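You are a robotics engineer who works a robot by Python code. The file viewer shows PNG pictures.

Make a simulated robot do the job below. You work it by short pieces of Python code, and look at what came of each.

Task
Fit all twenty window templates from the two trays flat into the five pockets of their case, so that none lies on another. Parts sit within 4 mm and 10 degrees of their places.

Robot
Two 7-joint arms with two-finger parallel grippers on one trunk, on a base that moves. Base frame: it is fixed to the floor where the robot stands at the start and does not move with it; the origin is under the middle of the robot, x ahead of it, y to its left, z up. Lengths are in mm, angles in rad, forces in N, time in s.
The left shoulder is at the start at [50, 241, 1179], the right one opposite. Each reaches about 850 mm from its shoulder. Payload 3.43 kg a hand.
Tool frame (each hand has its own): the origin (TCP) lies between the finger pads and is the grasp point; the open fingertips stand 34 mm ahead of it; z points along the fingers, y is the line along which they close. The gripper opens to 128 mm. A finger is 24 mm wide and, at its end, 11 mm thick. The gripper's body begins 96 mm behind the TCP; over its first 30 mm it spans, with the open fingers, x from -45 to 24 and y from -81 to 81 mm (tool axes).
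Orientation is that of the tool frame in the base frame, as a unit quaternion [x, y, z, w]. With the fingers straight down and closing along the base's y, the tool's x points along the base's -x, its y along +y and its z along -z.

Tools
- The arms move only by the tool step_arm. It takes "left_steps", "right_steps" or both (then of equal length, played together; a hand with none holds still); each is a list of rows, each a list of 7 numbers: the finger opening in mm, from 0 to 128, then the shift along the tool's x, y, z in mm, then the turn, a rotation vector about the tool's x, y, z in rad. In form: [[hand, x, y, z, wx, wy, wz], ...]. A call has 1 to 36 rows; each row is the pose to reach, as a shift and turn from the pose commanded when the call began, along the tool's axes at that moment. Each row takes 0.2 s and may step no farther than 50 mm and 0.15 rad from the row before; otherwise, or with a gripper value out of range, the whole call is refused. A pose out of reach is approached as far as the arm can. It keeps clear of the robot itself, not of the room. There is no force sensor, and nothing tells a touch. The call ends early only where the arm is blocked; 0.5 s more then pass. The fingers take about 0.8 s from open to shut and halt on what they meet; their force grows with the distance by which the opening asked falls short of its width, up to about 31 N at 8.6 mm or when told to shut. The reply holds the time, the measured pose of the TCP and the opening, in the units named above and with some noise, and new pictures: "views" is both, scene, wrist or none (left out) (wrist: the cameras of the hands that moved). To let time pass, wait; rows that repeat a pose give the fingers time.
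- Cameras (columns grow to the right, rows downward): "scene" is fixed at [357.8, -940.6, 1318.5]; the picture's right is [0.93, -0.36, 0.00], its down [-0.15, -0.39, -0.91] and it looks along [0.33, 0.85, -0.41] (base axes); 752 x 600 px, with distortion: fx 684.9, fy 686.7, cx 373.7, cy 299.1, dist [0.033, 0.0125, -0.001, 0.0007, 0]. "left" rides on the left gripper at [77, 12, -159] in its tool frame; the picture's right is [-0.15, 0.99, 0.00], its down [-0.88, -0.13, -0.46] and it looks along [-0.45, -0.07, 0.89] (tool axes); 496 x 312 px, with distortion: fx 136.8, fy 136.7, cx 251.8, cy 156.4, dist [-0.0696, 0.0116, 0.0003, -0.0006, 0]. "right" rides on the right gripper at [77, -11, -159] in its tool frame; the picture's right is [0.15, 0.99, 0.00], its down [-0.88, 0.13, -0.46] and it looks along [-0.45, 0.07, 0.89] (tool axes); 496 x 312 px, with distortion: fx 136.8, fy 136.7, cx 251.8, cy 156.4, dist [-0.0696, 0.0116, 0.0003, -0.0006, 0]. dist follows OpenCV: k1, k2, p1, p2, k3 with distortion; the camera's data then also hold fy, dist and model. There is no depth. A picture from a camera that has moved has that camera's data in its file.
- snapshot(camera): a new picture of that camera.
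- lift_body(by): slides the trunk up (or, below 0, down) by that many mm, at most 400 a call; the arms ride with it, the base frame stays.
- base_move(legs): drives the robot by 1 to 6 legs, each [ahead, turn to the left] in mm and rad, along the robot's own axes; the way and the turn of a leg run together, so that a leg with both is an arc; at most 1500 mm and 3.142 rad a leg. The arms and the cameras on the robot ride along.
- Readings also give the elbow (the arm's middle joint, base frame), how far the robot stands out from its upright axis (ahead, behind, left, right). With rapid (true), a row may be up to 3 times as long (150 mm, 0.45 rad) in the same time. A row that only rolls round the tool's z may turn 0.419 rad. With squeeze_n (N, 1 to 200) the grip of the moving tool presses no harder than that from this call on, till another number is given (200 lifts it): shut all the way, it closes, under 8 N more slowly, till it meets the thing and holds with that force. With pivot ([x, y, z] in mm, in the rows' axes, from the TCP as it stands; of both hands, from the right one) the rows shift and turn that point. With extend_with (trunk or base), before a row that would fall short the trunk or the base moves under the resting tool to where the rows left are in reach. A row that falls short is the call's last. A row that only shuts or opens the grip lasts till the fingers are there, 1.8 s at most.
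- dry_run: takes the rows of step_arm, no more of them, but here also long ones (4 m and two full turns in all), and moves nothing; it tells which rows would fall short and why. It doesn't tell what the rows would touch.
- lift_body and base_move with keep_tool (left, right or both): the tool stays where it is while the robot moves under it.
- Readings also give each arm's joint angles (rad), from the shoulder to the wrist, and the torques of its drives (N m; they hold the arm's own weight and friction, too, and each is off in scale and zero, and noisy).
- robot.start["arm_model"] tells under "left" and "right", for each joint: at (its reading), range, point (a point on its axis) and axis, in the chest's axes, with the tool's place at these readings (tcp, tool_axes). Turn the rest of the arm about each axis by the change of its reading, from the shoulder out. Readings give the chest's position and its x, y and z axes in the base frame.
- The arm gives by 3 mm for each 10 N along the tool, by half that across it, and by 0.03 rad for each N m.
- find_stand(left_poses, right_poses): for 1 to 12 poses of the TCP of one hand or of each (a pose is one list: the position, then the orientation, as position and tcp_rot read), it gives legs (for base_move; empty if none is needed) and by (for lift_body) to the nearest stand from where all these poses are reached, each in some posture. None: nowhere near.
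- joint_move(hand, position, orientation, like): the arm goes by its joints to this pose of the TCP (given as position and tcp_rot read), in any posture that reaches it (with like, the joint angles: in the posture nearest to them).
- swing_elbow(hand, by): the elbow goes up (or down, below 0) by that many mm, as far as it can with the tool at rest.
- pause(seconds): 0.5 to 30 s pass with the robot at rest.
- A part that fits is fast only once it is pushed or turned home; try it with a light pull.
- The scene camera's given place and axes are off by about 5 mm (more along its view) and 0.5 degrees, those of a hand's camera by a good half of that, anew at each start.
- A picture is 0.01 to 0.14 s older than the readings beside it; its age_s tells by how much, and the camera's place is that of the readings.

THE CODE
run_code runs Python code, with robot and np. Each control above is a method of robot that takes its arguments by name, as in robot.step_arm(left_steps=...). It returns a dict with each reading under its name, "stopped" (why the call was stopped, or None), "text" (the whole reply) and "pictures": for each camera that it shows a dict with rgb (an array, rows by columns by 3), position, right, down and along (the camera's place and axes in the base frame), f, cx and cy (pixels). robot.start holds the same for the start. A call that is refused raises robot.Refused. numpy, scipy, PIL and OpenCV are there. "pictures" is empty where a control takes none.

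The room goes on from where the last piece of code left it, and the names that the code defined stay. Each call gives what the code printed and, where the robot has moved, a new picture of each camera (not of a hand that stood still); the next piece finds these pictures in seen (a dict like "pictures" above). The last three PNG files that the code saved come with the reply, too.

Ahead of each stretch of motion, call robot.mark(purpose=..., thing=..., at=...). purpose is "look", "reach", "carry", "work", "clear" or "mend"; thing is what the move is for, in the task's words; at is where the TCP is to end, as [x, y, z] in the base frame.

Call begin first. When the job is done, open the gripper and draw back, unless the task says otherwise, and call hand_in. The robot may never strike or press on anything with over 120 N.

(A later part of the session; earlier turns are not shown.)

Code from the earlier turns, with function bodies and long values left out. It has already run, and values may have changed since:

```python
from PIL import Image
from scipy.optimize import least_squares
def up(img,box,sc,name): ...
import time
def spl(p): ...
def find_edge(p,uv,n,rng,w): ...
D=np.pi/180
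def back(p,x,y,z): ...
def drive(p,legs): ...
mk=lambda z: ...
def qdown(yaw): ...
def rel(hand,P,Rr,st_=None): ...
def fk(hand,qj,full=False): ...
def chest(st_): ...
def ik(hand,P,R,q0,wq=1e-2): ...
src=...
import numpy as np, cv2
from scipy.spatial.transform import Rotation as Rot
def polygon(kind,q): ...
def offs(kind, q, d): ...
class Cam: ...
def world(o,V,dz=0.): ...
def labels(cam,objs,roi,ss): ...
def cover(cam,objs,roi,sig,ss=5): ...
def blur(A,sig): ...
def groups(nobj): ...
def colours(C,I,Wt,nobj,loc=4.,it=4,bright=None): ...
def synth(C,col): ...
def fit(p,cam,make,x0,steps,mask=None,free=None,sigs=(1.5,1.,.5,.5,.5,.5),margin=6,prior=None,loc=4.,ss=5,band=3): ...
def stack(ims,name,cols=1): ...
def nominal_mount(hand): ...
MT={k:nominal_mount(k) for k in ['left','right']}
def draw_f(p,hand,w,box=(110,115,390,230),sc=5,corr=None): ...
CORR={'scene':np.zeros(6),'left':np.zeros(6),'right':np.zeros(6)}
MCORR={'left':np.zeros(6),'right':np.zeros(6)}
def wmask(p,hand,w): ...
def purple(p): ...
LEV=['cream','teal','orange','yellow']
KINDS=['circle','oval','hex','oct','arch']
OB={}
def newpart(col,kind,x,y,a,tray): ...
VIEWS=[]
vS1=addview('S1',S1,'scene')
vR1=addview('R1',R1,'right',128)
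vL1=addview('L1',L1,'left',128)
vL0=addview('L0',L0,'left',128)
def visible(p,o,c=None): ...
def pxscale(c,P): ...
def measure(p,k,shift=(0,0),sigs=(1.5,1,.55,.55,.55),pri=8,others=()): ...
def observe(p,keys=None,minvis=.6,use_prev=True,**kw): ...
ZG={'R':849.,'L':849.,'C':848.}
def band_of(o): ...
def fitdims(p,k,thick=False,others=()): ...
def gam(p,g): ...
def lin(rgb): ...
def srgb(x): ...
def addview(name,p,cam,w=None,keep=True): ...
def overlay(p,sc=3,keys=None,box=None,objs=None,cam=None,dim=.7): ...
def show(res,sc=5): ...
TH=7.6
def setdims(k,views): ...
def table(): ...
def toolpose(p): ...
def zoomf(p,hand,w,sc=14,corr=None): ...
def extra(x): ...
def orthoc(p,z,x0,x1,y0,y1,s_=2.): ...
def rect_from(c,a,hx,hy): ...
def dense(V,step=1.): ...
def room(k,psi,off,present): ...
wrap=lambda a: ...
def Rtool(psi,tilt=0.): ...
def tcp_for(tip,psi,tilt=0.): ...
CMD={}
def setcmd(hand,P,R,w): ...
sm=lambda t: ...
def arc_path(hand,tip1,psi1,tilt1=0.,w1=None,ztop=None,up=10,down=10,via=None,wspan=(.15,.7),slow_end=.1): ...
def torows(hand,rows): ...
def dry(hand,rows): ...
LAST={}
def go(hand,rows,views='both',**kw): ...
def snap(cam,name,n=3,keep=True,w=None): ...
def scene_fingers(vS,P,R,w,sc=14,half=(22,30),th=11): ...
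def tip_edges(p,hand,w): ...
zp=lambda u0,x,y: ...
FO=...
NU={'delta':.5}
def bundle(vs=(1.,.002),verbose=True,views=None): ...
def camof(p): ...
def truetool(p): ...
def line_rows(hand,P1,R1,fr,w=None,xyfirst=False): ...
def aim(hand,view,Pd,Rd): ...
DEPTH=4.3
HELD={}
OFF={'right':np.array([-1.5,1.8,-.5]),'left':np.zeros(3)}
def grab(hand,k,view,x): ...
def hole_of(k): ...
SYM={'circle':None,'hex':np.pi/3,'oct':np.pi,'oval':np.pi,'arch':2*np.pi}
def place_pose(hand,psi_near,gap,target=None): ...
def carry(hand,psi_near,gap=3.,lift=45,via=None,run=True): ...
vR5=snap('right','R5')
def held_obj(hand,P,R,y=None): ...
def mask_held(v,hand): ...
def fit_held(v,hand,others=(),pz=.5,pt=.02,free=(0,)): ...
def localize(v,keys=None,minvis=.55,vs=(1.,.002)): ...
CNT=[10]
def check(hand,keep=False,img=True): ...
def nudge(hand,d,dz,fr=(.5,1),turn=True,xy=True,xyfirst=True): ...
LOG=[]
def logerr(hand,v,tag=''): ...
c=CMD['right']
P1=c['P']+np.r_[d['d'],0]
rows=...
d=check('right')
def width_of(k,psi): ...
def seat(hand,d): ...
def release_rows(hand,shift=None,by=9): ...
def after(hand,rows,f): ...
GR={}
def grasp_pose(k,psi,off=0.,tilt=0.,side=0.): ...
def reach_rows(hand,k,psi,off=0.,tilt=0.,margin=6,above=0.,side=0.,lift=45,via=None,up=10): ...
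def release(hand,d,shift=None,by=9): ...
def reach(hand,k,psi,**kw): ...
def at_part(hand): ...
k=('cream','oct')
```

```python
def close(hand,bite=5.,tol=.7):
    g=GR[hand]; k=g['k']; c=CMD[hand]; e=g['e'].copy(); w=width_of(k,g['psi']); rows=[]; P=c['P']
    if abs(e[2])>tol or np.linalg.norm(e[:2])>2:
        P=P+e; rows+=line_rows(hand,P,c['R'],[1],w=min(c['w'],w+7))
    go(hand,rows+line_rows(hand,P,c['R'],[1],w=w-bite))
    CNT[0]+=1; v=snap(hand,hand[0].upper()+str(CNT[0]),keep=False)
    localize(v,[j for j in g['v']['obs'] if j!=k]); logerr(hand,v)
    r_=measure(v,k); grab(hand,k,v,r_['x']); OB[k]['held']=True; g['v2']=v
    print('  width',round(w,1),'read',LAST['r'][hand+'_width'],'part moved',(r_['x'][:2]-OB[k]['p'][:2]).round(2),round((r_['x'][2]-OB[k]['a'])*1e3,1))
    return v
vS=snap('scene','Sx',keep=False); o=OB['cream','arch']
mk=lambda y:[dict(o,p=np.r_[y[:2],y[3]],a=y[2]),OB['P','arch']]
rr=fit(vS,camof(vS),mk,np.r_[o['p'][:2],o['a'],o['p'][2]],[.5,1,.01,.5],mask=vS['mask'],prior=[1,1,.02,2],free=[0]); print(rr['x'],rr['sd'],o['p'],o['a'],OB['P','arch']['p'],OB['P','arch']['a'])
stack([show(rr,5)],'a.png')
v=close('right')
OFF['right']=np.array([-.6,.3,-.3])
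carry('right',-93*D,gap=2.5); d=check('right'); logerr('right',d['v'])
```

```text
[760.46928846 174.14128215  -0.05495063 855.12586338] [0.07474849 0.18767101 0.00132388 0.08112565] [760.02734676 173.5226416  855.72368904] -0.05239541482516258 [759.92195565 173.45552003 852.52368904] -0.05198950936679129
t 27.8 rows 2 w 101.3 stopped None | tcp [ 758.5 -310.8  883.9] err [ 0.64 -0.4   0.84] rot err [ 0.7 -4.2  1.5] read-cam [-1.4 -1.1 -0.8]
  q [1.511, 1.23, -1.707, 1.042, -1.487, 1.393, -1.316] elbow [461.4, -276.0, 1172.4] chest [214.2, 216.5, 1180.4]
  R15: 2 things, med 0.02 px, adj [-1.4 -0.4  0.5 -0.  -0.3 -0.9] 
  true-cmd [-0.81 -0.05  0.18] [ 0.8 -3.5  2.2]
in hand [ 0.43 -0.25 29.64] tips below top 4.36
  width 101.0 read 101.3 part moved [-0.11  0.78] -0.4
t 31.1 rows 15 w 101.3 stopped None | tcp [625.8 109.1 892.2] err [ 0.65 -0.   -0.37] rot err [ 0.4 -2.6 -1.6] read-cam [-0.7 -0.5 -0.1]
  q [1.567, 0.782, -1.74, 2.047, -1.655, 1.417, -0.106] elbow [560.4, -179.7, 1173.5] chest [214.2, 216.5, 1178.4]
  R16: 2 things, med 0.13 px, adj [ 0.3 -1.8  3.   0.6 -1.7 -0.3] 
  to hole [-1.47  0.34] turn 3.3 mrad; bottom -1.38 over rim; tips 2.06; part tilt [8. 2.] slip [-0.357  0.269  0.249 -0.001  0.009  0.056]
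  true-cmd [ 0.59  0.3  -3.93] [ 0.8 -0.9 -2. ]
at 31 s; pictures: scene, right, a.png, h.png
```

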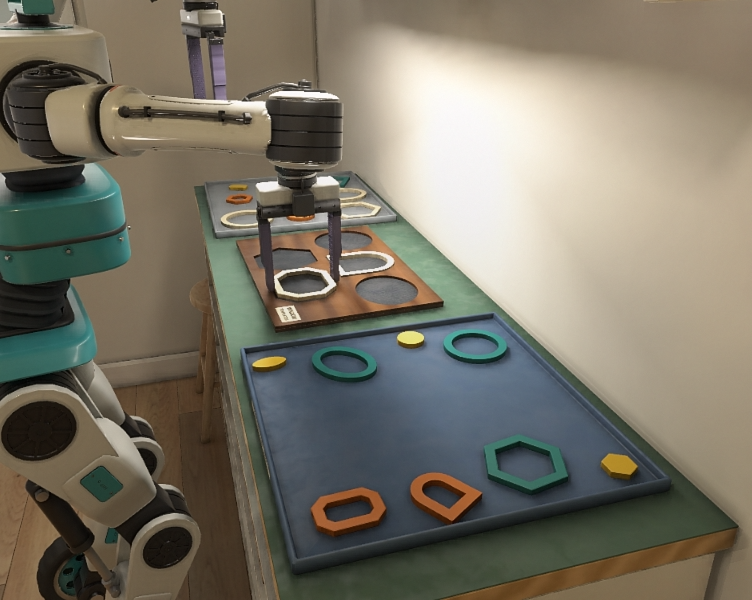

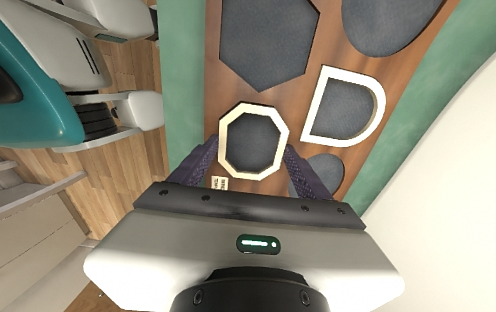

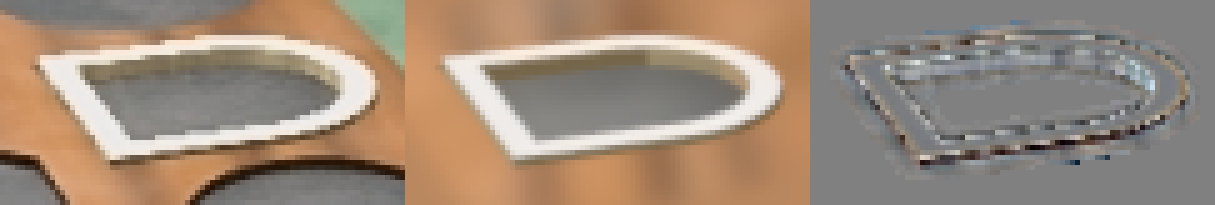

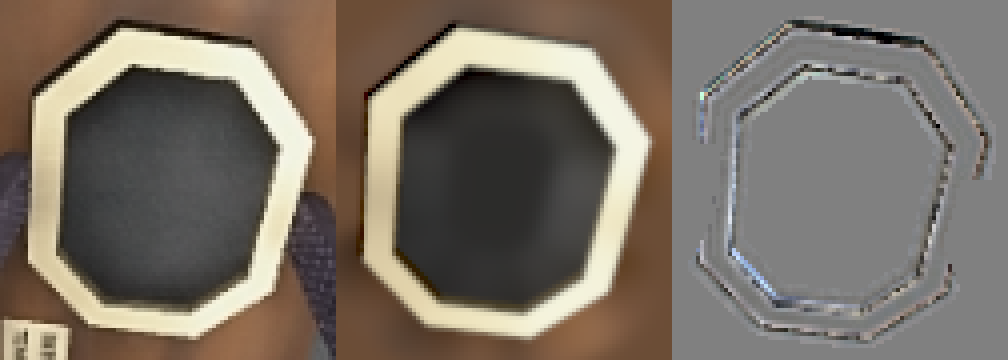

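```python
src2=src.replace("""bn=np.round(np.arctan2(N[:,1],N[:,0])/(2*np.pi)*NB).astype(int)%NB""","""bn=np.round(np.arctan2(N[:,1],N[:,0])/(2*np.pi)*4).astype(int)%4+(4 if sg<0 else 0)""")
exec(src2[src2.index('def labels'):src2.index('_idx={}')])
PROUD=2.7
OB['cream','arch'].update(dz=PROUD,proud=PROUD); OB['cream','arch']['p'][2]=ZG['C']+PROUD
for j,o in OB.items(): o['sd']=np.array([.2,.2,.002]) if j[0]=='P' else np.array([.4,.4,.006])
for j in OB:
    if j[0]=='P': OB[j]['t']=TH-PROUD
OB['cream','arch']['sd']=np.array([.6,.6,.008])
CASE=dict(kind='rect',out=[140,204],p=np.array([696.5,173.5,ZG['C']]),a=OB['P','arch']['a'],t=10.,sd=np.array([3,3,.01]))
def nest(kind):
    js=[('P',kind)]+[(c_,kind) for c_ in LEV if OB[c_,kind]['grp']=='C']; return js
def dil(o,e):
    if abs(e)<1e-9: return o
    return dict(o,out=offs(o['kind'],o['out'],-e),inn=None if o.get('inn') is None else offs(o['kind'],o['inn'],e))
def joint(v,hand=None,its=(1.,.55,.55,.55),update=True,tray=True,pz=.4,pt=.015,vs=(1.2,.002),use_case=True,ss=4,verbose=True):
    cam0=v['cam']; v.setdefault('adj',np.zeros(6)); hk=HELD[hand]['k'] if hand in HELD else None
    fm=v.get('fmask',v['mask']); img=v['rgb']; Hh,Ww=img.shape[:2]; mt=Cam(MT[cam0],CORR[cam0]) if cam0!='scene' else None
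    G=[nest(kd) for kd in KINDS]+([[j] for j,o in OB.items() if o['grp']!='C' and not o.get('held')] if tray else [])
    G=[g for g in G if visible(v,OB[g[0]])>(.25 if g[0][0]=='P' else .6) or (hk and g[0]==('P',hk[1]) and np.linalg.norm(truetool(v)[0][:2]-OB[g[0]]['p'][:2])<40)]
    if use_case and np.linalg.norm(camof(v).C[:2]-CASE['p'][:2])<300: G.append(['case'])
    get=lambda j:CASE if j=='case' else OB[j]
    idx={}; n=12
    for g in G:
        for j in g: idx[j]=n; n+=4
    x=np.zeros(n); x[:6]=v['adj']; pr=np.zeros(n); pr[:6]=[vs[0]]*3+[vs[1]]*3
    pr[6:12]=[2,2,pz,.1 if hk and hk[1]!='circle' else 1e-4,pt,.25]; stp=np.zeros(n); stp[:6]=[.4,.4,.6,.002,.002,.004]
    rh=np.mean(OB[hk]['out'][:2]) if hk else 50; stp[6:12]=[.4,.4,1,.4/rh,1/rh,.3]
    for j,i in idx.items():
        o=get(j); pr[i:i+4]=[*o['sd'],.25]; rad=np.mean(o['out'][:2]); stp[i:i+4]=[.4,.4,.4/rad,.3]
        if o['kind']=='circle': pr[i+2]=1e-4
    def build(g,x):
        c=Cam(v,CORR[cam0]+x[:6]); objs=[]
        for j in g:
            o=get(j); i=idx[j]; objs.append(dil(dict(o,p=o['p']+[x[i],x[i+1],0],a=o['a']+x[i+2]),x[i+3]))
        if len(g)>1 and objs[-1].get('inn') is not None:
            o=objs[-1]; objs.append(dict(o,out=o['inn'],inn=None,p=o['p']-[0,0,TH],t=.01,layer=-1,proud=0))
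        if hk and g[0]==('P',hk[1]):
            Rt_=c.R.T@mt.R; objs.append(dil(held_obj(hand,c.C-Rt_@mt.C,Rt_,x[6:11]),x[11]))
        return c,objs
    cache={}; out={}
    for it,sig in enumerate(its):
        Hs=np.diag(1/pr**2); gs=-x/pr**2; ex=np.sqrt(max(sig**2-.55**2,0))
        for gi,g in enumerate(G):
            c,objs=build(g,x); tgt=bool(hk) and g[0]==('P',hk[1]); key=(gi,sig)
            if key not in cache:
                X=np.vstack([world(o,polygon(o['kind'],o['out']),dz) for o in objs for dz in (0,-o['t'])]); uv=c.proj(X)
                a=np.maximum(np.floor(uv.min(0))-5,0).astype(int); b=np.minimum(np.ceil(uv.max(0))+5,[Ww,Hh]).astype(int)
                if g==['case'] and cam0!='scene': b[1]=min(b[1],215)
                cache[key]=dict(roi=(a[0],a[1],b[0]-a[0],b[1]-a[1]))
            ca=cache[key]; roi=ca['roi']
            if min(roi[2:])<8: continue
            sl=(slice(roi[1],roi[1]+roi[3]),slice(roi[0],roi[0]+roi[2])); I=blur(img[sl],ex); C=cover(c,objs,roi,sig,ss)
            if 'W0' not in ca:
                A=C@groups(len(objs)); E=np.zeros(I.shape[:2],np.uint8); k3=np.ones((3,3),np.uint8)
                for i in range(len(objs)):
                    for m in (A[...,1+2*i],A[...,1+2*i]+A[...,2+2*i]): E|=cv2.morphologyEx((m>.5).astype(np.uint8),cv2.MORPH_GRADIENT,k3)
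                nb=int(3+2*ex); W0=cv2.dilate(E,cv2.getStructuringElement(cv2.MORPH_ELLIPSE,(2*nb-1,2*nb-1))).astype(np.float32)
                m=(fm if tgt else v['mask'])[sl].astype(np.uint8); W0*=1-(cv2.dilate(m,k3) if ex>0 else m)
                if cam0!='scene':
                    yy,xx=np.mgrid[sl]; W0*=np.hypot(xx-v['cx'],yy-v['cy'])<225
                ca['W0']=W0
            W0=ca['W0']; Wt=W0
            if W0.sum()<30: continue
            for rep in range(2):
                col=colours(C,I,Wt,len(objs),4. if ex==0 else (8. if g==['case'] else 0)); r=I-synth(C,col); e=np.linalg.norm(r,axis=-1)
                Wt=(W0/(1+(e/max(2.5*np.median(e[W0>0]),15 if ex==0 else 25))**2)).astype(np.float32)
            ps=list(range(6))+(list(range(6,12)) if tgt else [])+[idx[j]+q_ for j in g for q_ in range(4)]; sel=W0>0
            if 'J' not in ca:
                J=[]
                for q_ in ps:
                    dx=np.zeros(n); dx[q_]=stp[q_]
                    J.append((synth(cover(*build(g,x+dx),roi,sig,ss)-cover(*build(g,x-dx),roi,sig,ss),col)/(2*stp[q_]))[sel].ravel() if pr[q_]>2e-4 else np.zeros(3*sel.sum()))
                ca['J']=np.array(J,float).T
            J=ca['J']; w=np.repeat(Wt[sel],3); rr=r[sel].ravel(); var=(w*rr*rr).sum()/w.sum()*(60 if g==['case'] else 30)
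            Hs[np.ix_(ps,ps)]+=(J*w[:,None]).T@J/var; gs[ps]+=(J*w[:,None]).T@rr/var
            out[g[0]]=dict(I=I,M=I-r,W=Wt)
        dx=np.linalg.solve(Hs,gs); x=x+dx
    cov=np.linalg.inv(Hs); sd=np.sqrt(np.diag(cov)); v['adj']=x[:6].copy(); mv={}
    for j,i in idx.items():
        o=get(j)
        if np.abs(x[i:i+2]).max()>.3 or abs(x[i+2])>.006: mv[j]=(x[i:i+3]*[1,1,1e3]).round(2).tolist()
        if update:
            o['p']=o['p']+[x[i],x[i+1],0]; o['a']+=x[i+2]; o['sd']=np.maximum(sd[i:i+3],[.15,.15,.15/np.mean(o['out'][:2])])
    if verbose: print(f"  {v['name']}: {len(G)} groups adj",(x[:6]*[1,1,1,1e3,1e3,1e3]).round(1),'sd',sd[:3].round(2),'last step',np.abs(dx[:3]).max().round(2),'moved',mv)
    return dict(x=x,y=x[6:12],out=out,idx=idx,sd=sd)
# the case's outline from the first stills
mk=lambda y:[dict(CASE,p=np.r_[y[:2],ZG['C']],a=y[2],out=list(y[3:5]),t=y[5])]
A=[]
for p in (vS1,vR1,vL1,vR5):
    rr=fit(p,camof(p),mk,np.r_[CASE['p'][:2],CASE['a'],CASE['out'],10],[.6,.6,.003,.6,.6,.6],mask=p['mask'],sigs=(2,1.5,1,1,.55,.55,.55,.55),prior=[5,5,.02,5,5,3 if p is vS1 else .01],ss=4); print(p['name'],rr['x'].round(3),rr['sd'].round(2)); A.append(rr)
stack([show(a,2) for a in A[:3]],'a.png')
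```

```text
S1 [693.389 171.504  -0.046 139.7   198.474  15.918] [0.04 0.1  0.   0.03 0.1  0.07]
R1 [693.832 176.307  -0.045 139.697 204.206  10.   ] [0.05 0.07 0.   0.06 0.06 0.01]
L1 [693.642 176.814  -0.046 139.136 204.541  10.001] [0.1  0.12 0.   0.1  0.12 0.01]
R5 [693.451 176.679  -0.047 140.036 204.659  10.   ] [0.03 0.02 0.   0.03 0.02 0.01]
at 31 s; pictures: a.png
```

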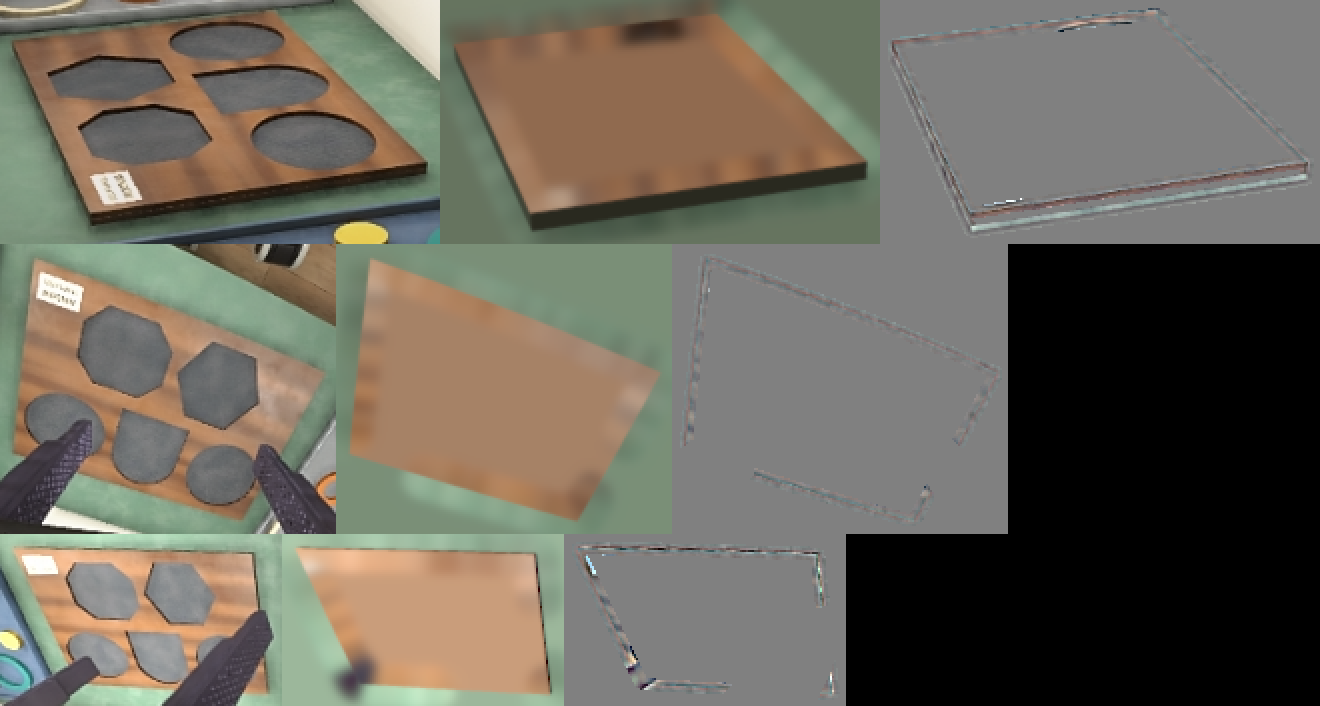

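```python
CASE.update(p=np.array([693.55,176.6,ZG['C']]),a=-.0465,out=[139.9,204.6],sd=np.array([.25,.25,.001]))
def check(hand,img=True,v=None,**kw):
    k=HELD[hand]['k']; hk=hole_of(k)
    if v is None: CNT[0]+=1; v=snap(hand,hand[0].upper()+str(CNT[0]),keep=False); mask_held(v,hand)
    t0=time.time(); J=joint(v,hand,**kw); P,R=truetool(v); ob=held_obj(hand,P,R,J['y']); ho=OB[hk]
    M=ob['R']@Rot.from_euler('z',ob['a']).as_matrix(); a=np.arctan2(M[1,0],M[0,0]); sy=SYM[k[1]]
    da=0 if sy is None else (ho['a']-a+sy/2)%sy-sy/2
    tips=[(P+R@[x_,sg*v['w']/2,34])[2]-ho['p'][2] for sg in (-1,1) for x_ in (-11,11)]
    d=dict(v=v,d=ho['p'][:2]-ob['p'][:2],da=da,gap=ob['p'][2]-TH-ho['p'][2],tip=min(tips),ob=ob,a=a,J=J,tilt=M[2,:2],dp=OB['P',k[1]]['p'][:2]-ob['p'][:2])
    print(f"  to hole {d['d'].round(2)} (pocket {d['dp'].round(2)}) turn {da*1e3:.1f} mrad; bottom {d['gap']:.2f} over rim; tips {d['tip']:.2f}; part tilt {(M[2,:2]*1e3).round(0)} slip {J['y'].round(3)} [{time.time()-t0:.0f}s]")
    logerr(hand,v)
    if img: stack([show(J['out']['P',k[1]],4)],'h.png')
    return d
d=check('right')
stack([show(r_,2) for j,r_ in d['J']['out'].items() if j!='case'],'a.png',2)
```

```text
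R17: 5 groups adj [-0.2 -0.1  0.1 -0.7 -0.4  0.6] sd [0.1  0.09 0.08] last step 0.06 moved {('cream', 'arch'): [0.03, -0.31, -0.04]}
  to hole [-1.35  0.69] (pocket [-1.35  0.69]) turn 2.8 mrad; bottom 2.26 over rim; tips 5.41; part tilt [7. 1.] slip [-0.223  0.244  0.037 -0.     0.009  0.041] [5s]
  true-cmd [ 0.41 -0.08 -0.5 ] [-0.3 -2.6 -2.3]
at 31 s; pictures: h.png, a.png
```

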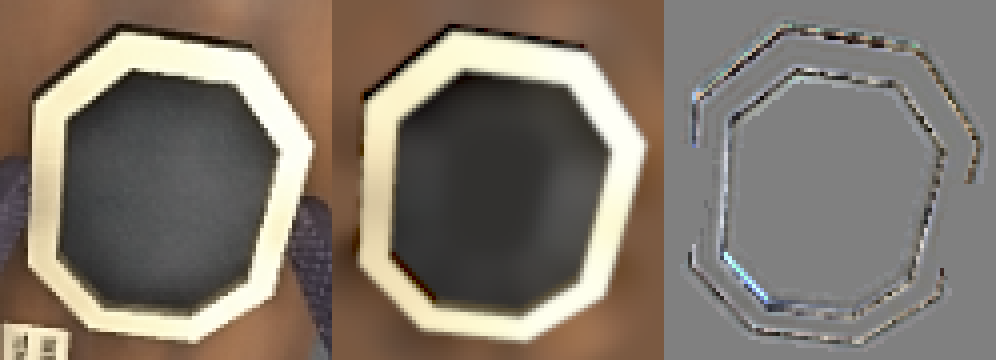

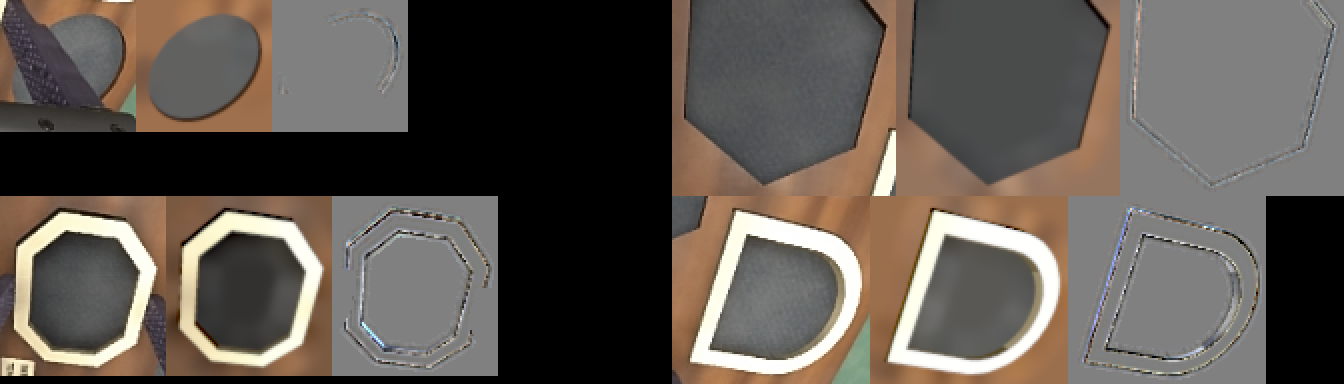

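```python
def corr_pose(hand,d,dxy=None,turn=None):
    c=CMD[hand]; rad=max(OB[HELD[hand]['k']]['out'][:2]); turn=abs(d['da'])*rad>.35 if turn is None else turn
    Rz=Rot.from_euler('z',d['da'] if turn else 0); Pt,_=truetool(d['v']); arm=Pt-d['ob']['p']
    return c['P']+np.r_[d['d'] if dxy is None else dxy,0]+Rz.apply(arm)-arm,Rz*c['R']
def centre(hand,d,gap=1.2,**kw):
    P,R=corr_pose(hand,d,**kw); dz=min(0,gap-d['gap']) if d['gap']>.4 else gap-d['gap']
    go(hand,line_rows(hand,P+[0,0,dz],R,[.6,1],xyfirst=True),views='wrist'); return check(hand)
def lower(hand,d,tip=.9,**kw):
    P,R=corr_pose(hand,d,**kw); dz=tip-d['tip']; rows=[]
    if np.linalg.norm(P-CMD[hand]['P'])>.45: rows+=line_rows(hand,P+[0,0,-max(0,d['gap']-1.2)],R,[1])
    rows+=line_rows(hand,P+[0,0,(dz-max(0,d['gap']-1.2))*.55],R,[1])+line_rows(hand,P+[0,0,dz],R,[1])
    go(hand,rows,views='wrist'); return check(hand)
d=centre('right',d)
if np.linalg.norm(d['d'])<1.3: d=lower('right',d)
```

```text
t 31.8 rows 2 w 101.3 stopped None | tcp [623.3 109.  891.8] err [-0.5  -0.84  0.27] rot err [ 2.  -3.5 -2.1] read-cam [-1.   1.3 -1.7]
  q [1.587, 0.778, -1.765, 2.056, -1.649, 1.401, -0.094] elbow [562.5, -178.3, 1177.6] chest [214.1, 216.3, 1178.4]
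  R18: 5 groups adj [-0.2 -1.1  0.   1.1 -0.5  0. ] sd [0.1  0.1  0.08] last step 0.04 moved {}
  to hole [ 1.32 -0.34] (pocket [ 1.32 -0.34]) turn 1.2 mrad; bottom 1.10 over rim; tips 4.43; part tilt [8. 0.] slip [-0.281  0.277  0.256  0.001  0.006 -0.011] [4s]
  true-cmd [-0.93  0.3  -0.38] [ 3.  -2.9 -2.4]
at 32 s; pictures: scene, h.png
```

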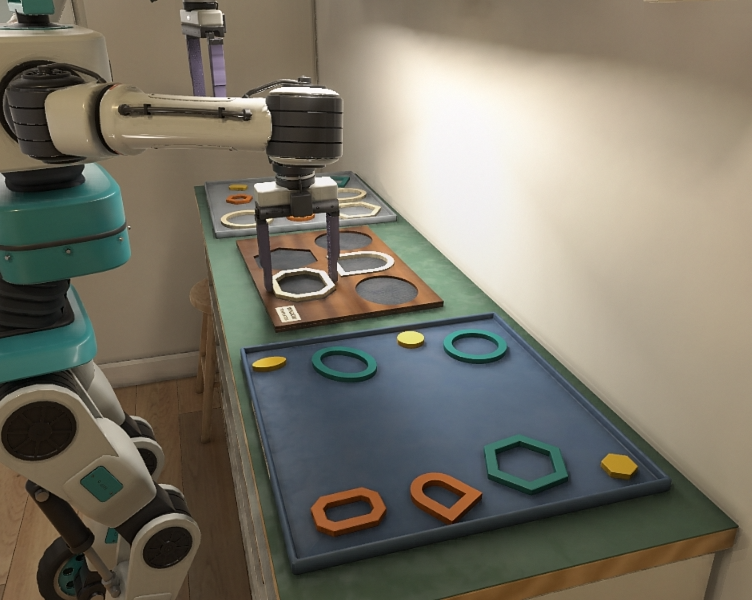

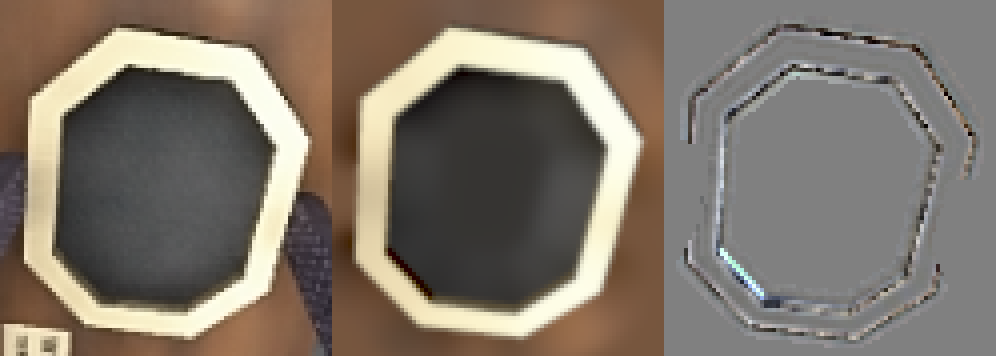

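```python
def expect(hand,n,w0=.7):
    """expected error of the next small move from the last n looks here"""
    E=np.array([l_[3] for l_ in LOG if l_[0]==hand][-n:]); return (E.sum(0)+w0*OFF[hand])/(len(E)+w0),E[-1]
def aim_xy(hand,d,n,w0=.7):
    m,e=expect(hand,n,w0); return d['d']+(e-m)[:2]
dxy=aim_xy('right',d,2); print(dxy)
d=lower('right',d,dxy=dxy)
```

```text
[ 0.73520905 -0.20645559]
t 32.9 rows 3 w 101.3 stopped None | tcp [624.8 109.3 887.8] err [ 0.31 -0.32 -0.17] rot err [ 1.6 -3.7 -3.5] read-cam [-1.  -0.1  1.7]
  q [1.581, 0.778, -1.766, 2.051, -1.655, 1.4, -0.099] elbow [561.4, -181.9, 1176.4] chest [214.1, 216.4, 1178.3]
  R19: 5 groups adj [-0.9 -0.2 -0.8 -0.8  0.5 -0.8] sd [0.09 0.09 0.08] last step 0.13 moved {}
  to hole [0.15 0.19] (pocket [0.15 0.19]) turn 2.6 mrad; bottom -1.48 over rim; tips 1.76; part tilt [ 6. -1.] slip [-0.223  0.262  0.2   -0.     0.006  0.009] [5s]
  true-cmd [-0.51 -0.    0.51] [ 0.7 -3.9 -2.5]
at 33 s; pictures: scene, h.png
```

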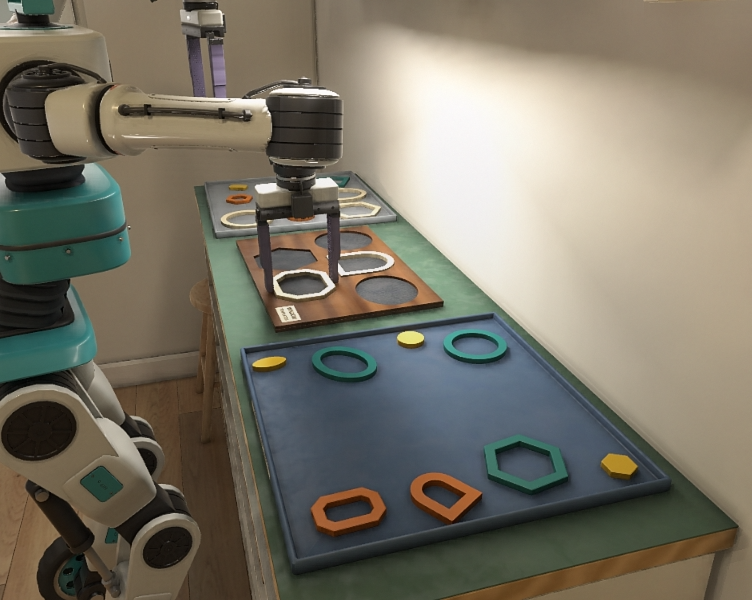

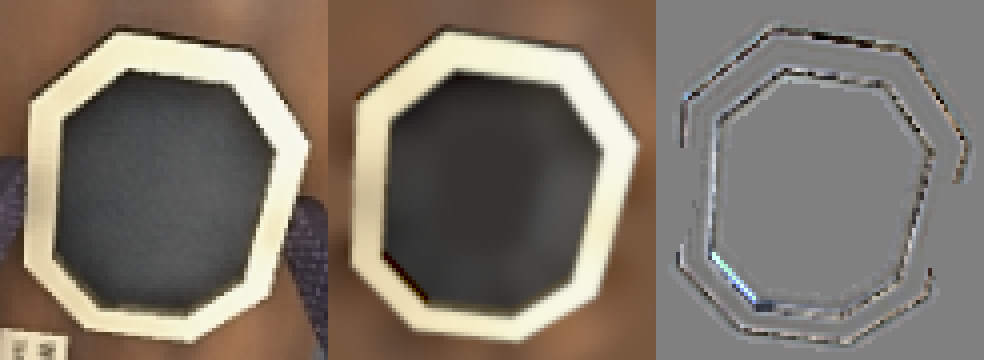

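```python
def seat(hand,d):
    k=HELD[hand]['k']; o=OB[k]; o.update(held=False,grp='C',dz=PROUD,proud=PROUD)
    o['p']=np.r_[d['ob']['p'][:2],ZG['C']+PROUD]; o['a']=d['a']; o['sd']=np.array([.7,.7,.7/np.mean(o['out'][:2])])
    for p in VIEWS:
        p['obs'].pop(k,None); p['keys']=[j for j in p.get('keys',list(OB)) if j!=k]
    del HELD[hand]
def rise(hand,dz,thing):
    c=CMD[hand]; n=max(4,int(np.ceil(dz/24))+1); t=np.arange(1,n+1)/n
    rows=line_rows(hand,c['P']+[0,0,dz],c['R'],sm(t))
    robot.mark(purpose='clear',thing=thing,at=[float(v) for v in rows[-1][1]]); return go(hand,rows)
release('right',d); r_=rise('right',100,'cream oct window template')
CNT[0]+=1; v=snap('right','R%d'%CNT[0],keep=False); J=joint(v); logerr('right',v)
for j in [('cream','oct'),('cream','arch')]: print(j,(OB[j]['p']-OB['P',j[1]]['p']).round(2),round((wrap(2*(OB[j]['a']-OB['P',j[1]]['a']))/2)*1e3,1))
stack([show(r_,3) for j,r_ in J['out'].items() if j[0]=='P'],'a.png',2)
k=('cream','circle'); psiL=-40*D; Pl=tcp_for([*OB[k]['p'][:2],ZG['L']+70],psiL); c,Rc=chest(LAST['r'])
ql,e=ik('left',Rc.T@(Pl-c),Rc.T@Rtool(psiL).as_matrix(),np.array([1.5,1.0,-1.5,1.5,1.5,-1.5,0])); print(Pl,ql.round(2),e,fk('left',ql,True)[2][3])
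print(room(k,psiL,0,[j for j in OB if OB[j]['grp']=='L']))
```

```text
t 33.6 rows 1 w 110.2 stopped None
  q [1.58, 0.778, -1.766, 2.049, -1.655, 1.398, -0.099] elbow [561.4, -181.9, 1176.4] chest [214.1, 216.4, 1178.4]
t 35.3 rows 6 w 110.2 stopped None | tcp [624.2 109.7 988.1] err [-0.25  0.09  0.09] rot err [ 0.8 -3.3 -0.6] read-cam [-0.5  0.6  0.9]
  q [1.745, 0.785, -1.616, 2.054, -1.428, 1.581, -0.112] elbow [555.5, -184.4, 1219.3] chest [214.1, 216.4, 1178.3]
  R20: 6 groups adj [-0.  -0.5 -0.3  0.9 -0.1  0.7] sd [0.09 0.08 0.08] last step 0.11 moved {}
  true-cmd [-0.4   0.83  0.06] [ 1.7 -3.4 -1.4]
('cream', 'oct') [-0.05 -0.08  2.7 ] -2.7
('cream', 'arch') [-0.44 -0.26  2.7 ] -2.6
[614.33168859 522.43567321 957.41498293] [ 1.55  0.93 -1.5   1.88  1.58 -1.63  0.11] 2.4998803616220904e-05 [252.39136268 476.79895685  -2.37703484]
(np.float64(115.47751965984389), np.float64(66.09585033304012), np.float64(26.42824143638949))
at 35 s; pictures: scene, right, a.png
```

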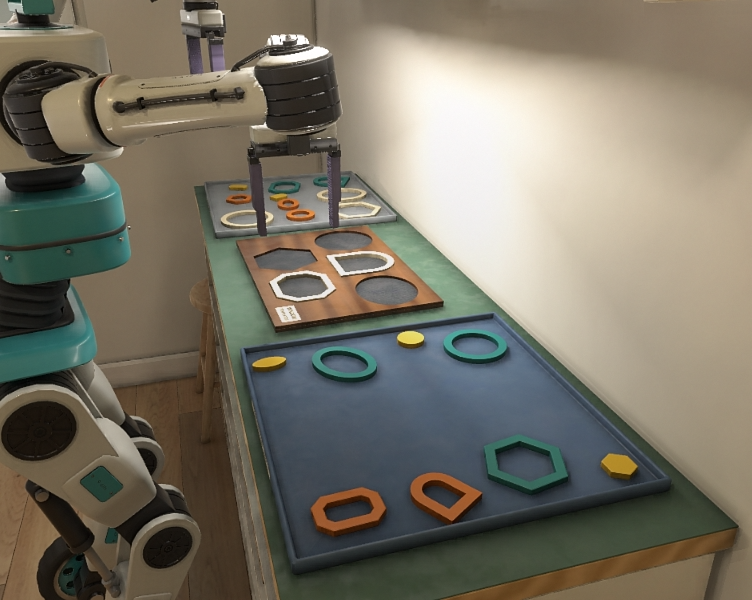

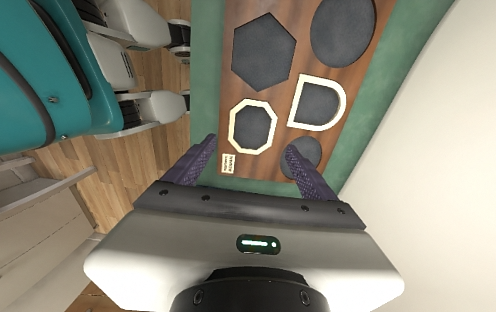

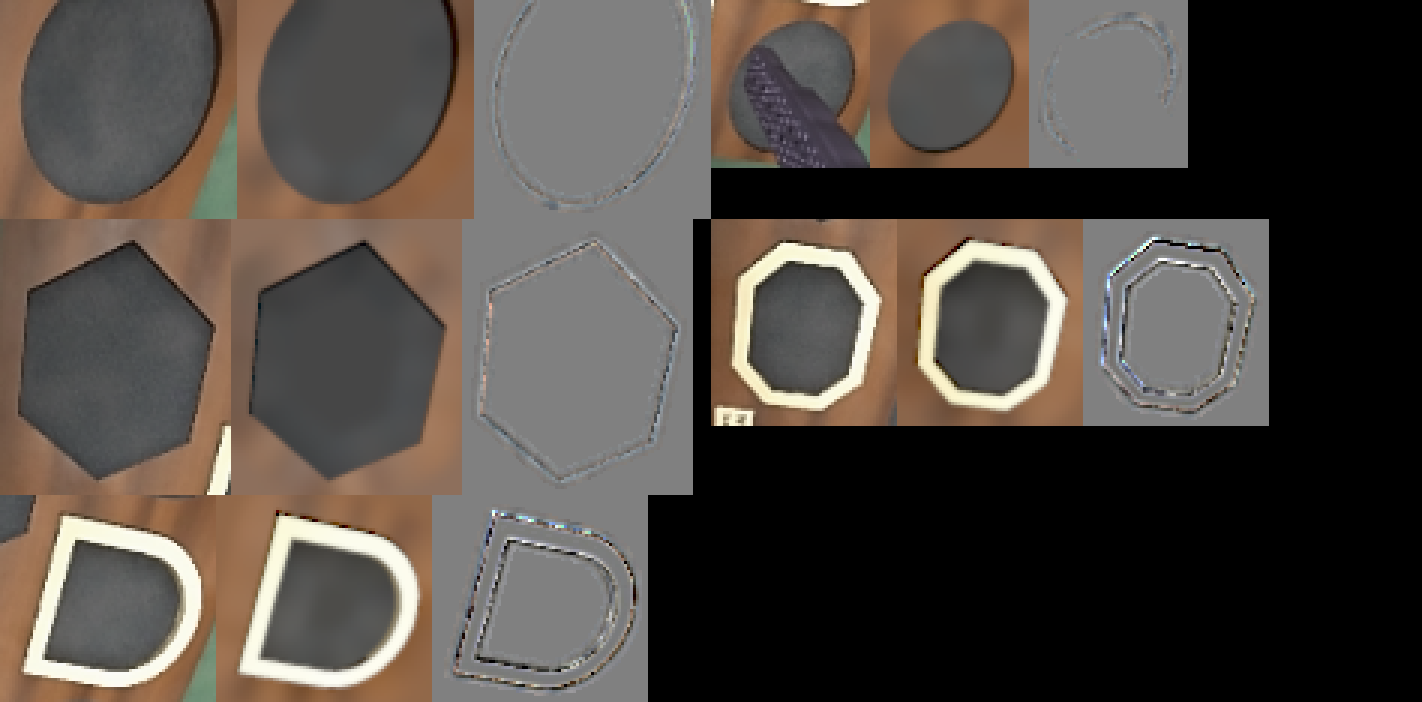

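```python
robot.mark(purpose='reach',thing='cream circle window template',at=[float(v) for v in Pl])
try:
    r_=robot.joint_move(hand='left',position=[float(v) for v in Pl],orientation=[float(v) for v in Rtool(psiL).as_quat()],like=[float(v) for v in ql])
    print(r_['text']); LAST['r']=r_; setcmd('left',Pl,Rtool(psiL),128)
    vL2=snap('left','L2'); vS=snap('scene','S5',keep=False)
    Image.fromarray(overlay(vL2,3)).save('a.png')
except robot.Refused as e: print('refused',e)
```

```text
t: 39.9
left_position: [614.8, 521.8, 957.6]
left_tcp_rot: [0.342, 0.94, 0.001, -0.001]
left_width: 128.1
left_joint angles: [1.508, 0.92, -1.45, 1.883, 1.555, -1.651, 0.113]
left_joint torques: [16.54, 0.47, 4.47, 0.12, -0.08, 0.01, 0.04]
left_elbow: [394.5, 727.4, 1169.8]
right_position: [623.5, 110.2, 988.6]
right_tcp_rot: [0.723, 0.691, 0.002, 0.0]
right_width: 110.2
right_joint angles: [1.752, 0.785, -1.632, 2.056, -1.429, 1.569, -0.112]
right_joint torques: [10.56, -0.61, 6.22, -0.15, 0.09, -0.13, -0.06]
right_elbow: [557.5, -182.4, 1220.1]
trunk travel left (down, up): [-350.0, 51.0]
robot x, y, heading: [214.6, 219.1, 0.154]
stands out: [511.0, 280.0, 540.0, 507.0]
chest position: [214.2, 216.9, 1180.9]
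chest axes: [[0.989, 0.1481, 0.0], [-0.1481, 0.989, 0.0001], [0.0, -0.0001, 1.0]]
at 40 s; pictures: scene, left, a.png
```

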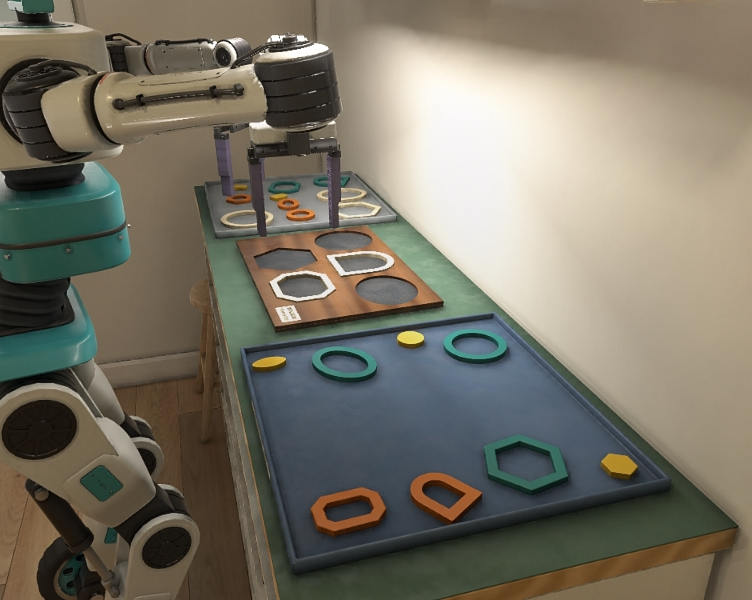

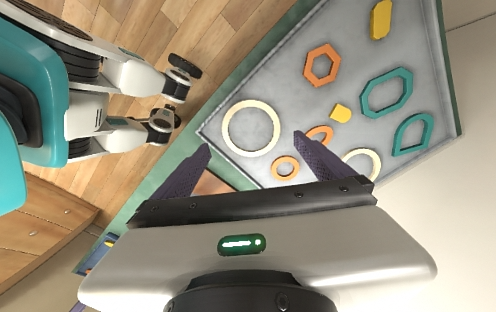

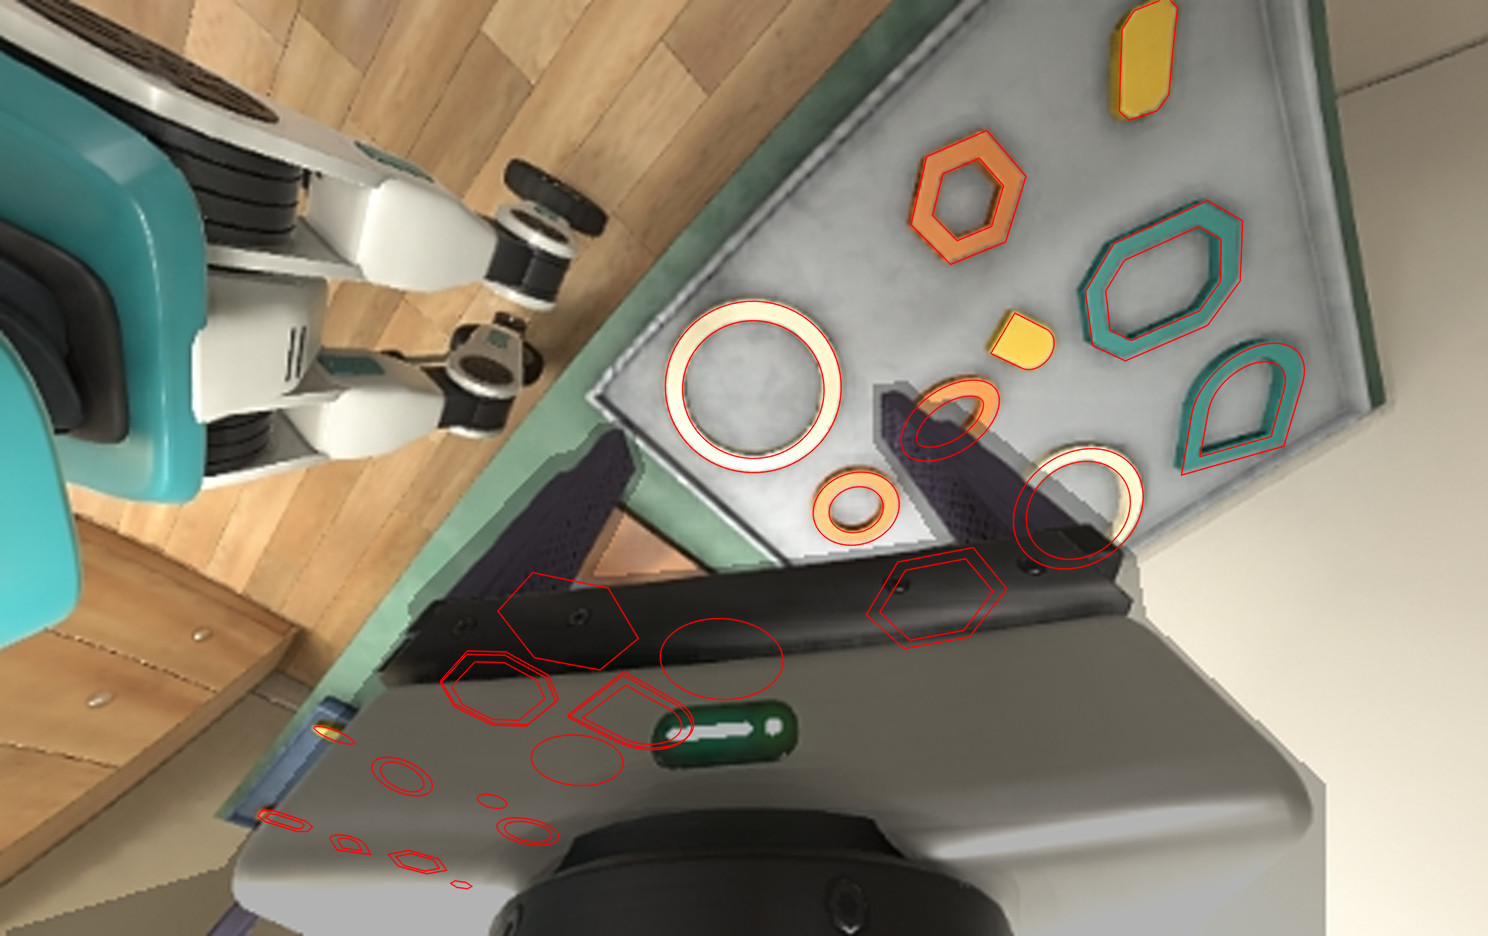

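```python
vL2['keys']=[j for j in OB if OB[j]['grp']=='L']; localize(vL2,minvis=.7)
for j in vL2['obs']:
    old=(np.round(OB[j]['out'],2),round(band_of(OB[j]),2)); r_=fitdims(vL2,j); print(j,old,r_['x'][4:].round(2),r_['sd'][4:].round(2),round(r_['x'][2]/D,1),round(OB[j]['a']/D,1))
for sg,uv,n,ct in tip_edges(vL2,'left',128.1):
    print(sg,uv,ct)
    if abs(ct)>12: FO.append((vL2,vL2,sg,128.1,0,0,uv,.12,n))
def mount_fit(hand,views):
    def f(x):
        r=[]
        for i,p in enumerate(views):
            ks=[j for j in p['obs'] if not OB[j].get('held') and (OB[j]['grp']!='C' or j[0]=='P')]; P=np.array([p.get('at',{}).get(j,OB[j]['p']) for j in ks]); a=x[6+6*i:12+6*i]
            e=np.einsum('nij,nj->ni',np.array([p['obs'][j]['Li'] for j in ks]),Cam(p,x[:6]+a).proj(P)-np.array([p['obs'][j]['uv'] for j in ks])).ravel()*.6
            r+=[np.sign(e)*np.sqrt(8*(np.sqrt(1+e*e/4)-1)),a/[.8,.8,.8,.0015,.0015,.0015]]
        m=Cam(MT[hand],x[:6])
        for v_,p,sg,w,fx,fy,uv,sd_,n in FO:
            if v_ is p and p['cam']==hand:
                e=m.proj(np.array([fx,sg*(w/2+NU['delta']+fy),34.]))-uv; r.append(e/sd_ if n is None else [e@n/sd_])
        return np.concatenate(r+[x[:6]/[3,3,4,.005,.005,.005]])
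    o=least_squares(f,np.r_[CORR[hand],np.concatenate([p['adj'] for p in views])],x_scale='jac'); sd=np.sqrt(np.diag(np.linalg.inv(o.jac.T@o.jac)))
    print(hand,(CORR[hand]*[1,1,1,1e3,1e3,1e3]).round(2),'->',(o.x[:6]*[1,1,1,1e3,1e3,1e3]).round(2),'sd',sd[:3].round(2)); CORR[hand]=o.x[:6].copy(); MCORR[hand]=CORR[hand]
    for i,p in enumerate(views): p['adj']=o.x[6+6*i:12+6*i].copy(); print('  ',p['name'],(p['adj']*[1,1,1,1e3,1e3,1e3]).round(1))
mount_fit('left',[vL0,vL1,vL2]); logerr('left',vL2)
Image.fromarray(zoomf(vL2,'left',128.1+2*NU['delta'])).save('a.png')
P,R=truetool(vL2); Image.fromarray(scene_fingers(vS,P,R,128.1+2*NU['delta'],th=8.5)).save('b.png')
```

```text
L2: 7 things, med 0.11 px, adj [ 0.5  0.7 -1.  -1.4 -1.7  0.8] 
('cream', 'circle') (array([57.74]), np.float64(11.27)) [11.26 57.45] [0.04 0.03] -0.2 0.0
('orange', 'hex') (array([28.95]), np.float64(11.08)) [10.27 28.24] [0.04 0.03] 4.7 4.8
('yellow', 'oct') (array([22.51, 12.93,  5.43]), 0) [ 0.   22.26 12.4   5.46] [2.   0.05 0.03 0.09] -29.5 -30.0
('orange', 'circle') (array([32.74]), np.float64(12.15)) [11.78 32.5 ] [0.09 0.05] 0.4 0.0
('yellow', 'arch') (array([19.29, 13.5 ]), 0) [ 0.   19.51 13.48] [2.   0.06 0.05] 21.0 20.7
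('teal', 'oct') (array([48.17, 38.57, 20.45]), np.float64(12.37)) [11.72 47.74 37.98 20.12] [0.06 0.05 0.04 0.08] 68.5 68.1
('teal', 'arch') (array([45.56, 39.8 ]), np.float64(12.52)) [12.1  45.18 39.06] [0.07 0.06 0.06] 150.0 150.0
-1 [209.36310793 149.18688793] 64
1 [293.00847856 137.82420856] 122
left [ 0.59  1.56 -0.42  2.04  3.48 -1.95] -> [ 0.76  1.64 -1.03  1.37  3.47 -1.62] sd [0.26 0.46 0.32]
   L0 [ 0.2  0.3 -0.1 -0.3  0.6 -0.7]
   L1 [-1.   0.1  0.9  0.5  0.3 -0.3]
   L2 [ 0.2  0.6 -0.3 -0.7 -1.1  0.7]
  true-cmd [ 0.06 -0.02 -1.01] [ 1.2  1.  -1.7]
left -1 [183 134]
left 1 [275 121]
-1 [206 162]
1 [237 146]
at 40 s; pictures: a.png, b.png
```

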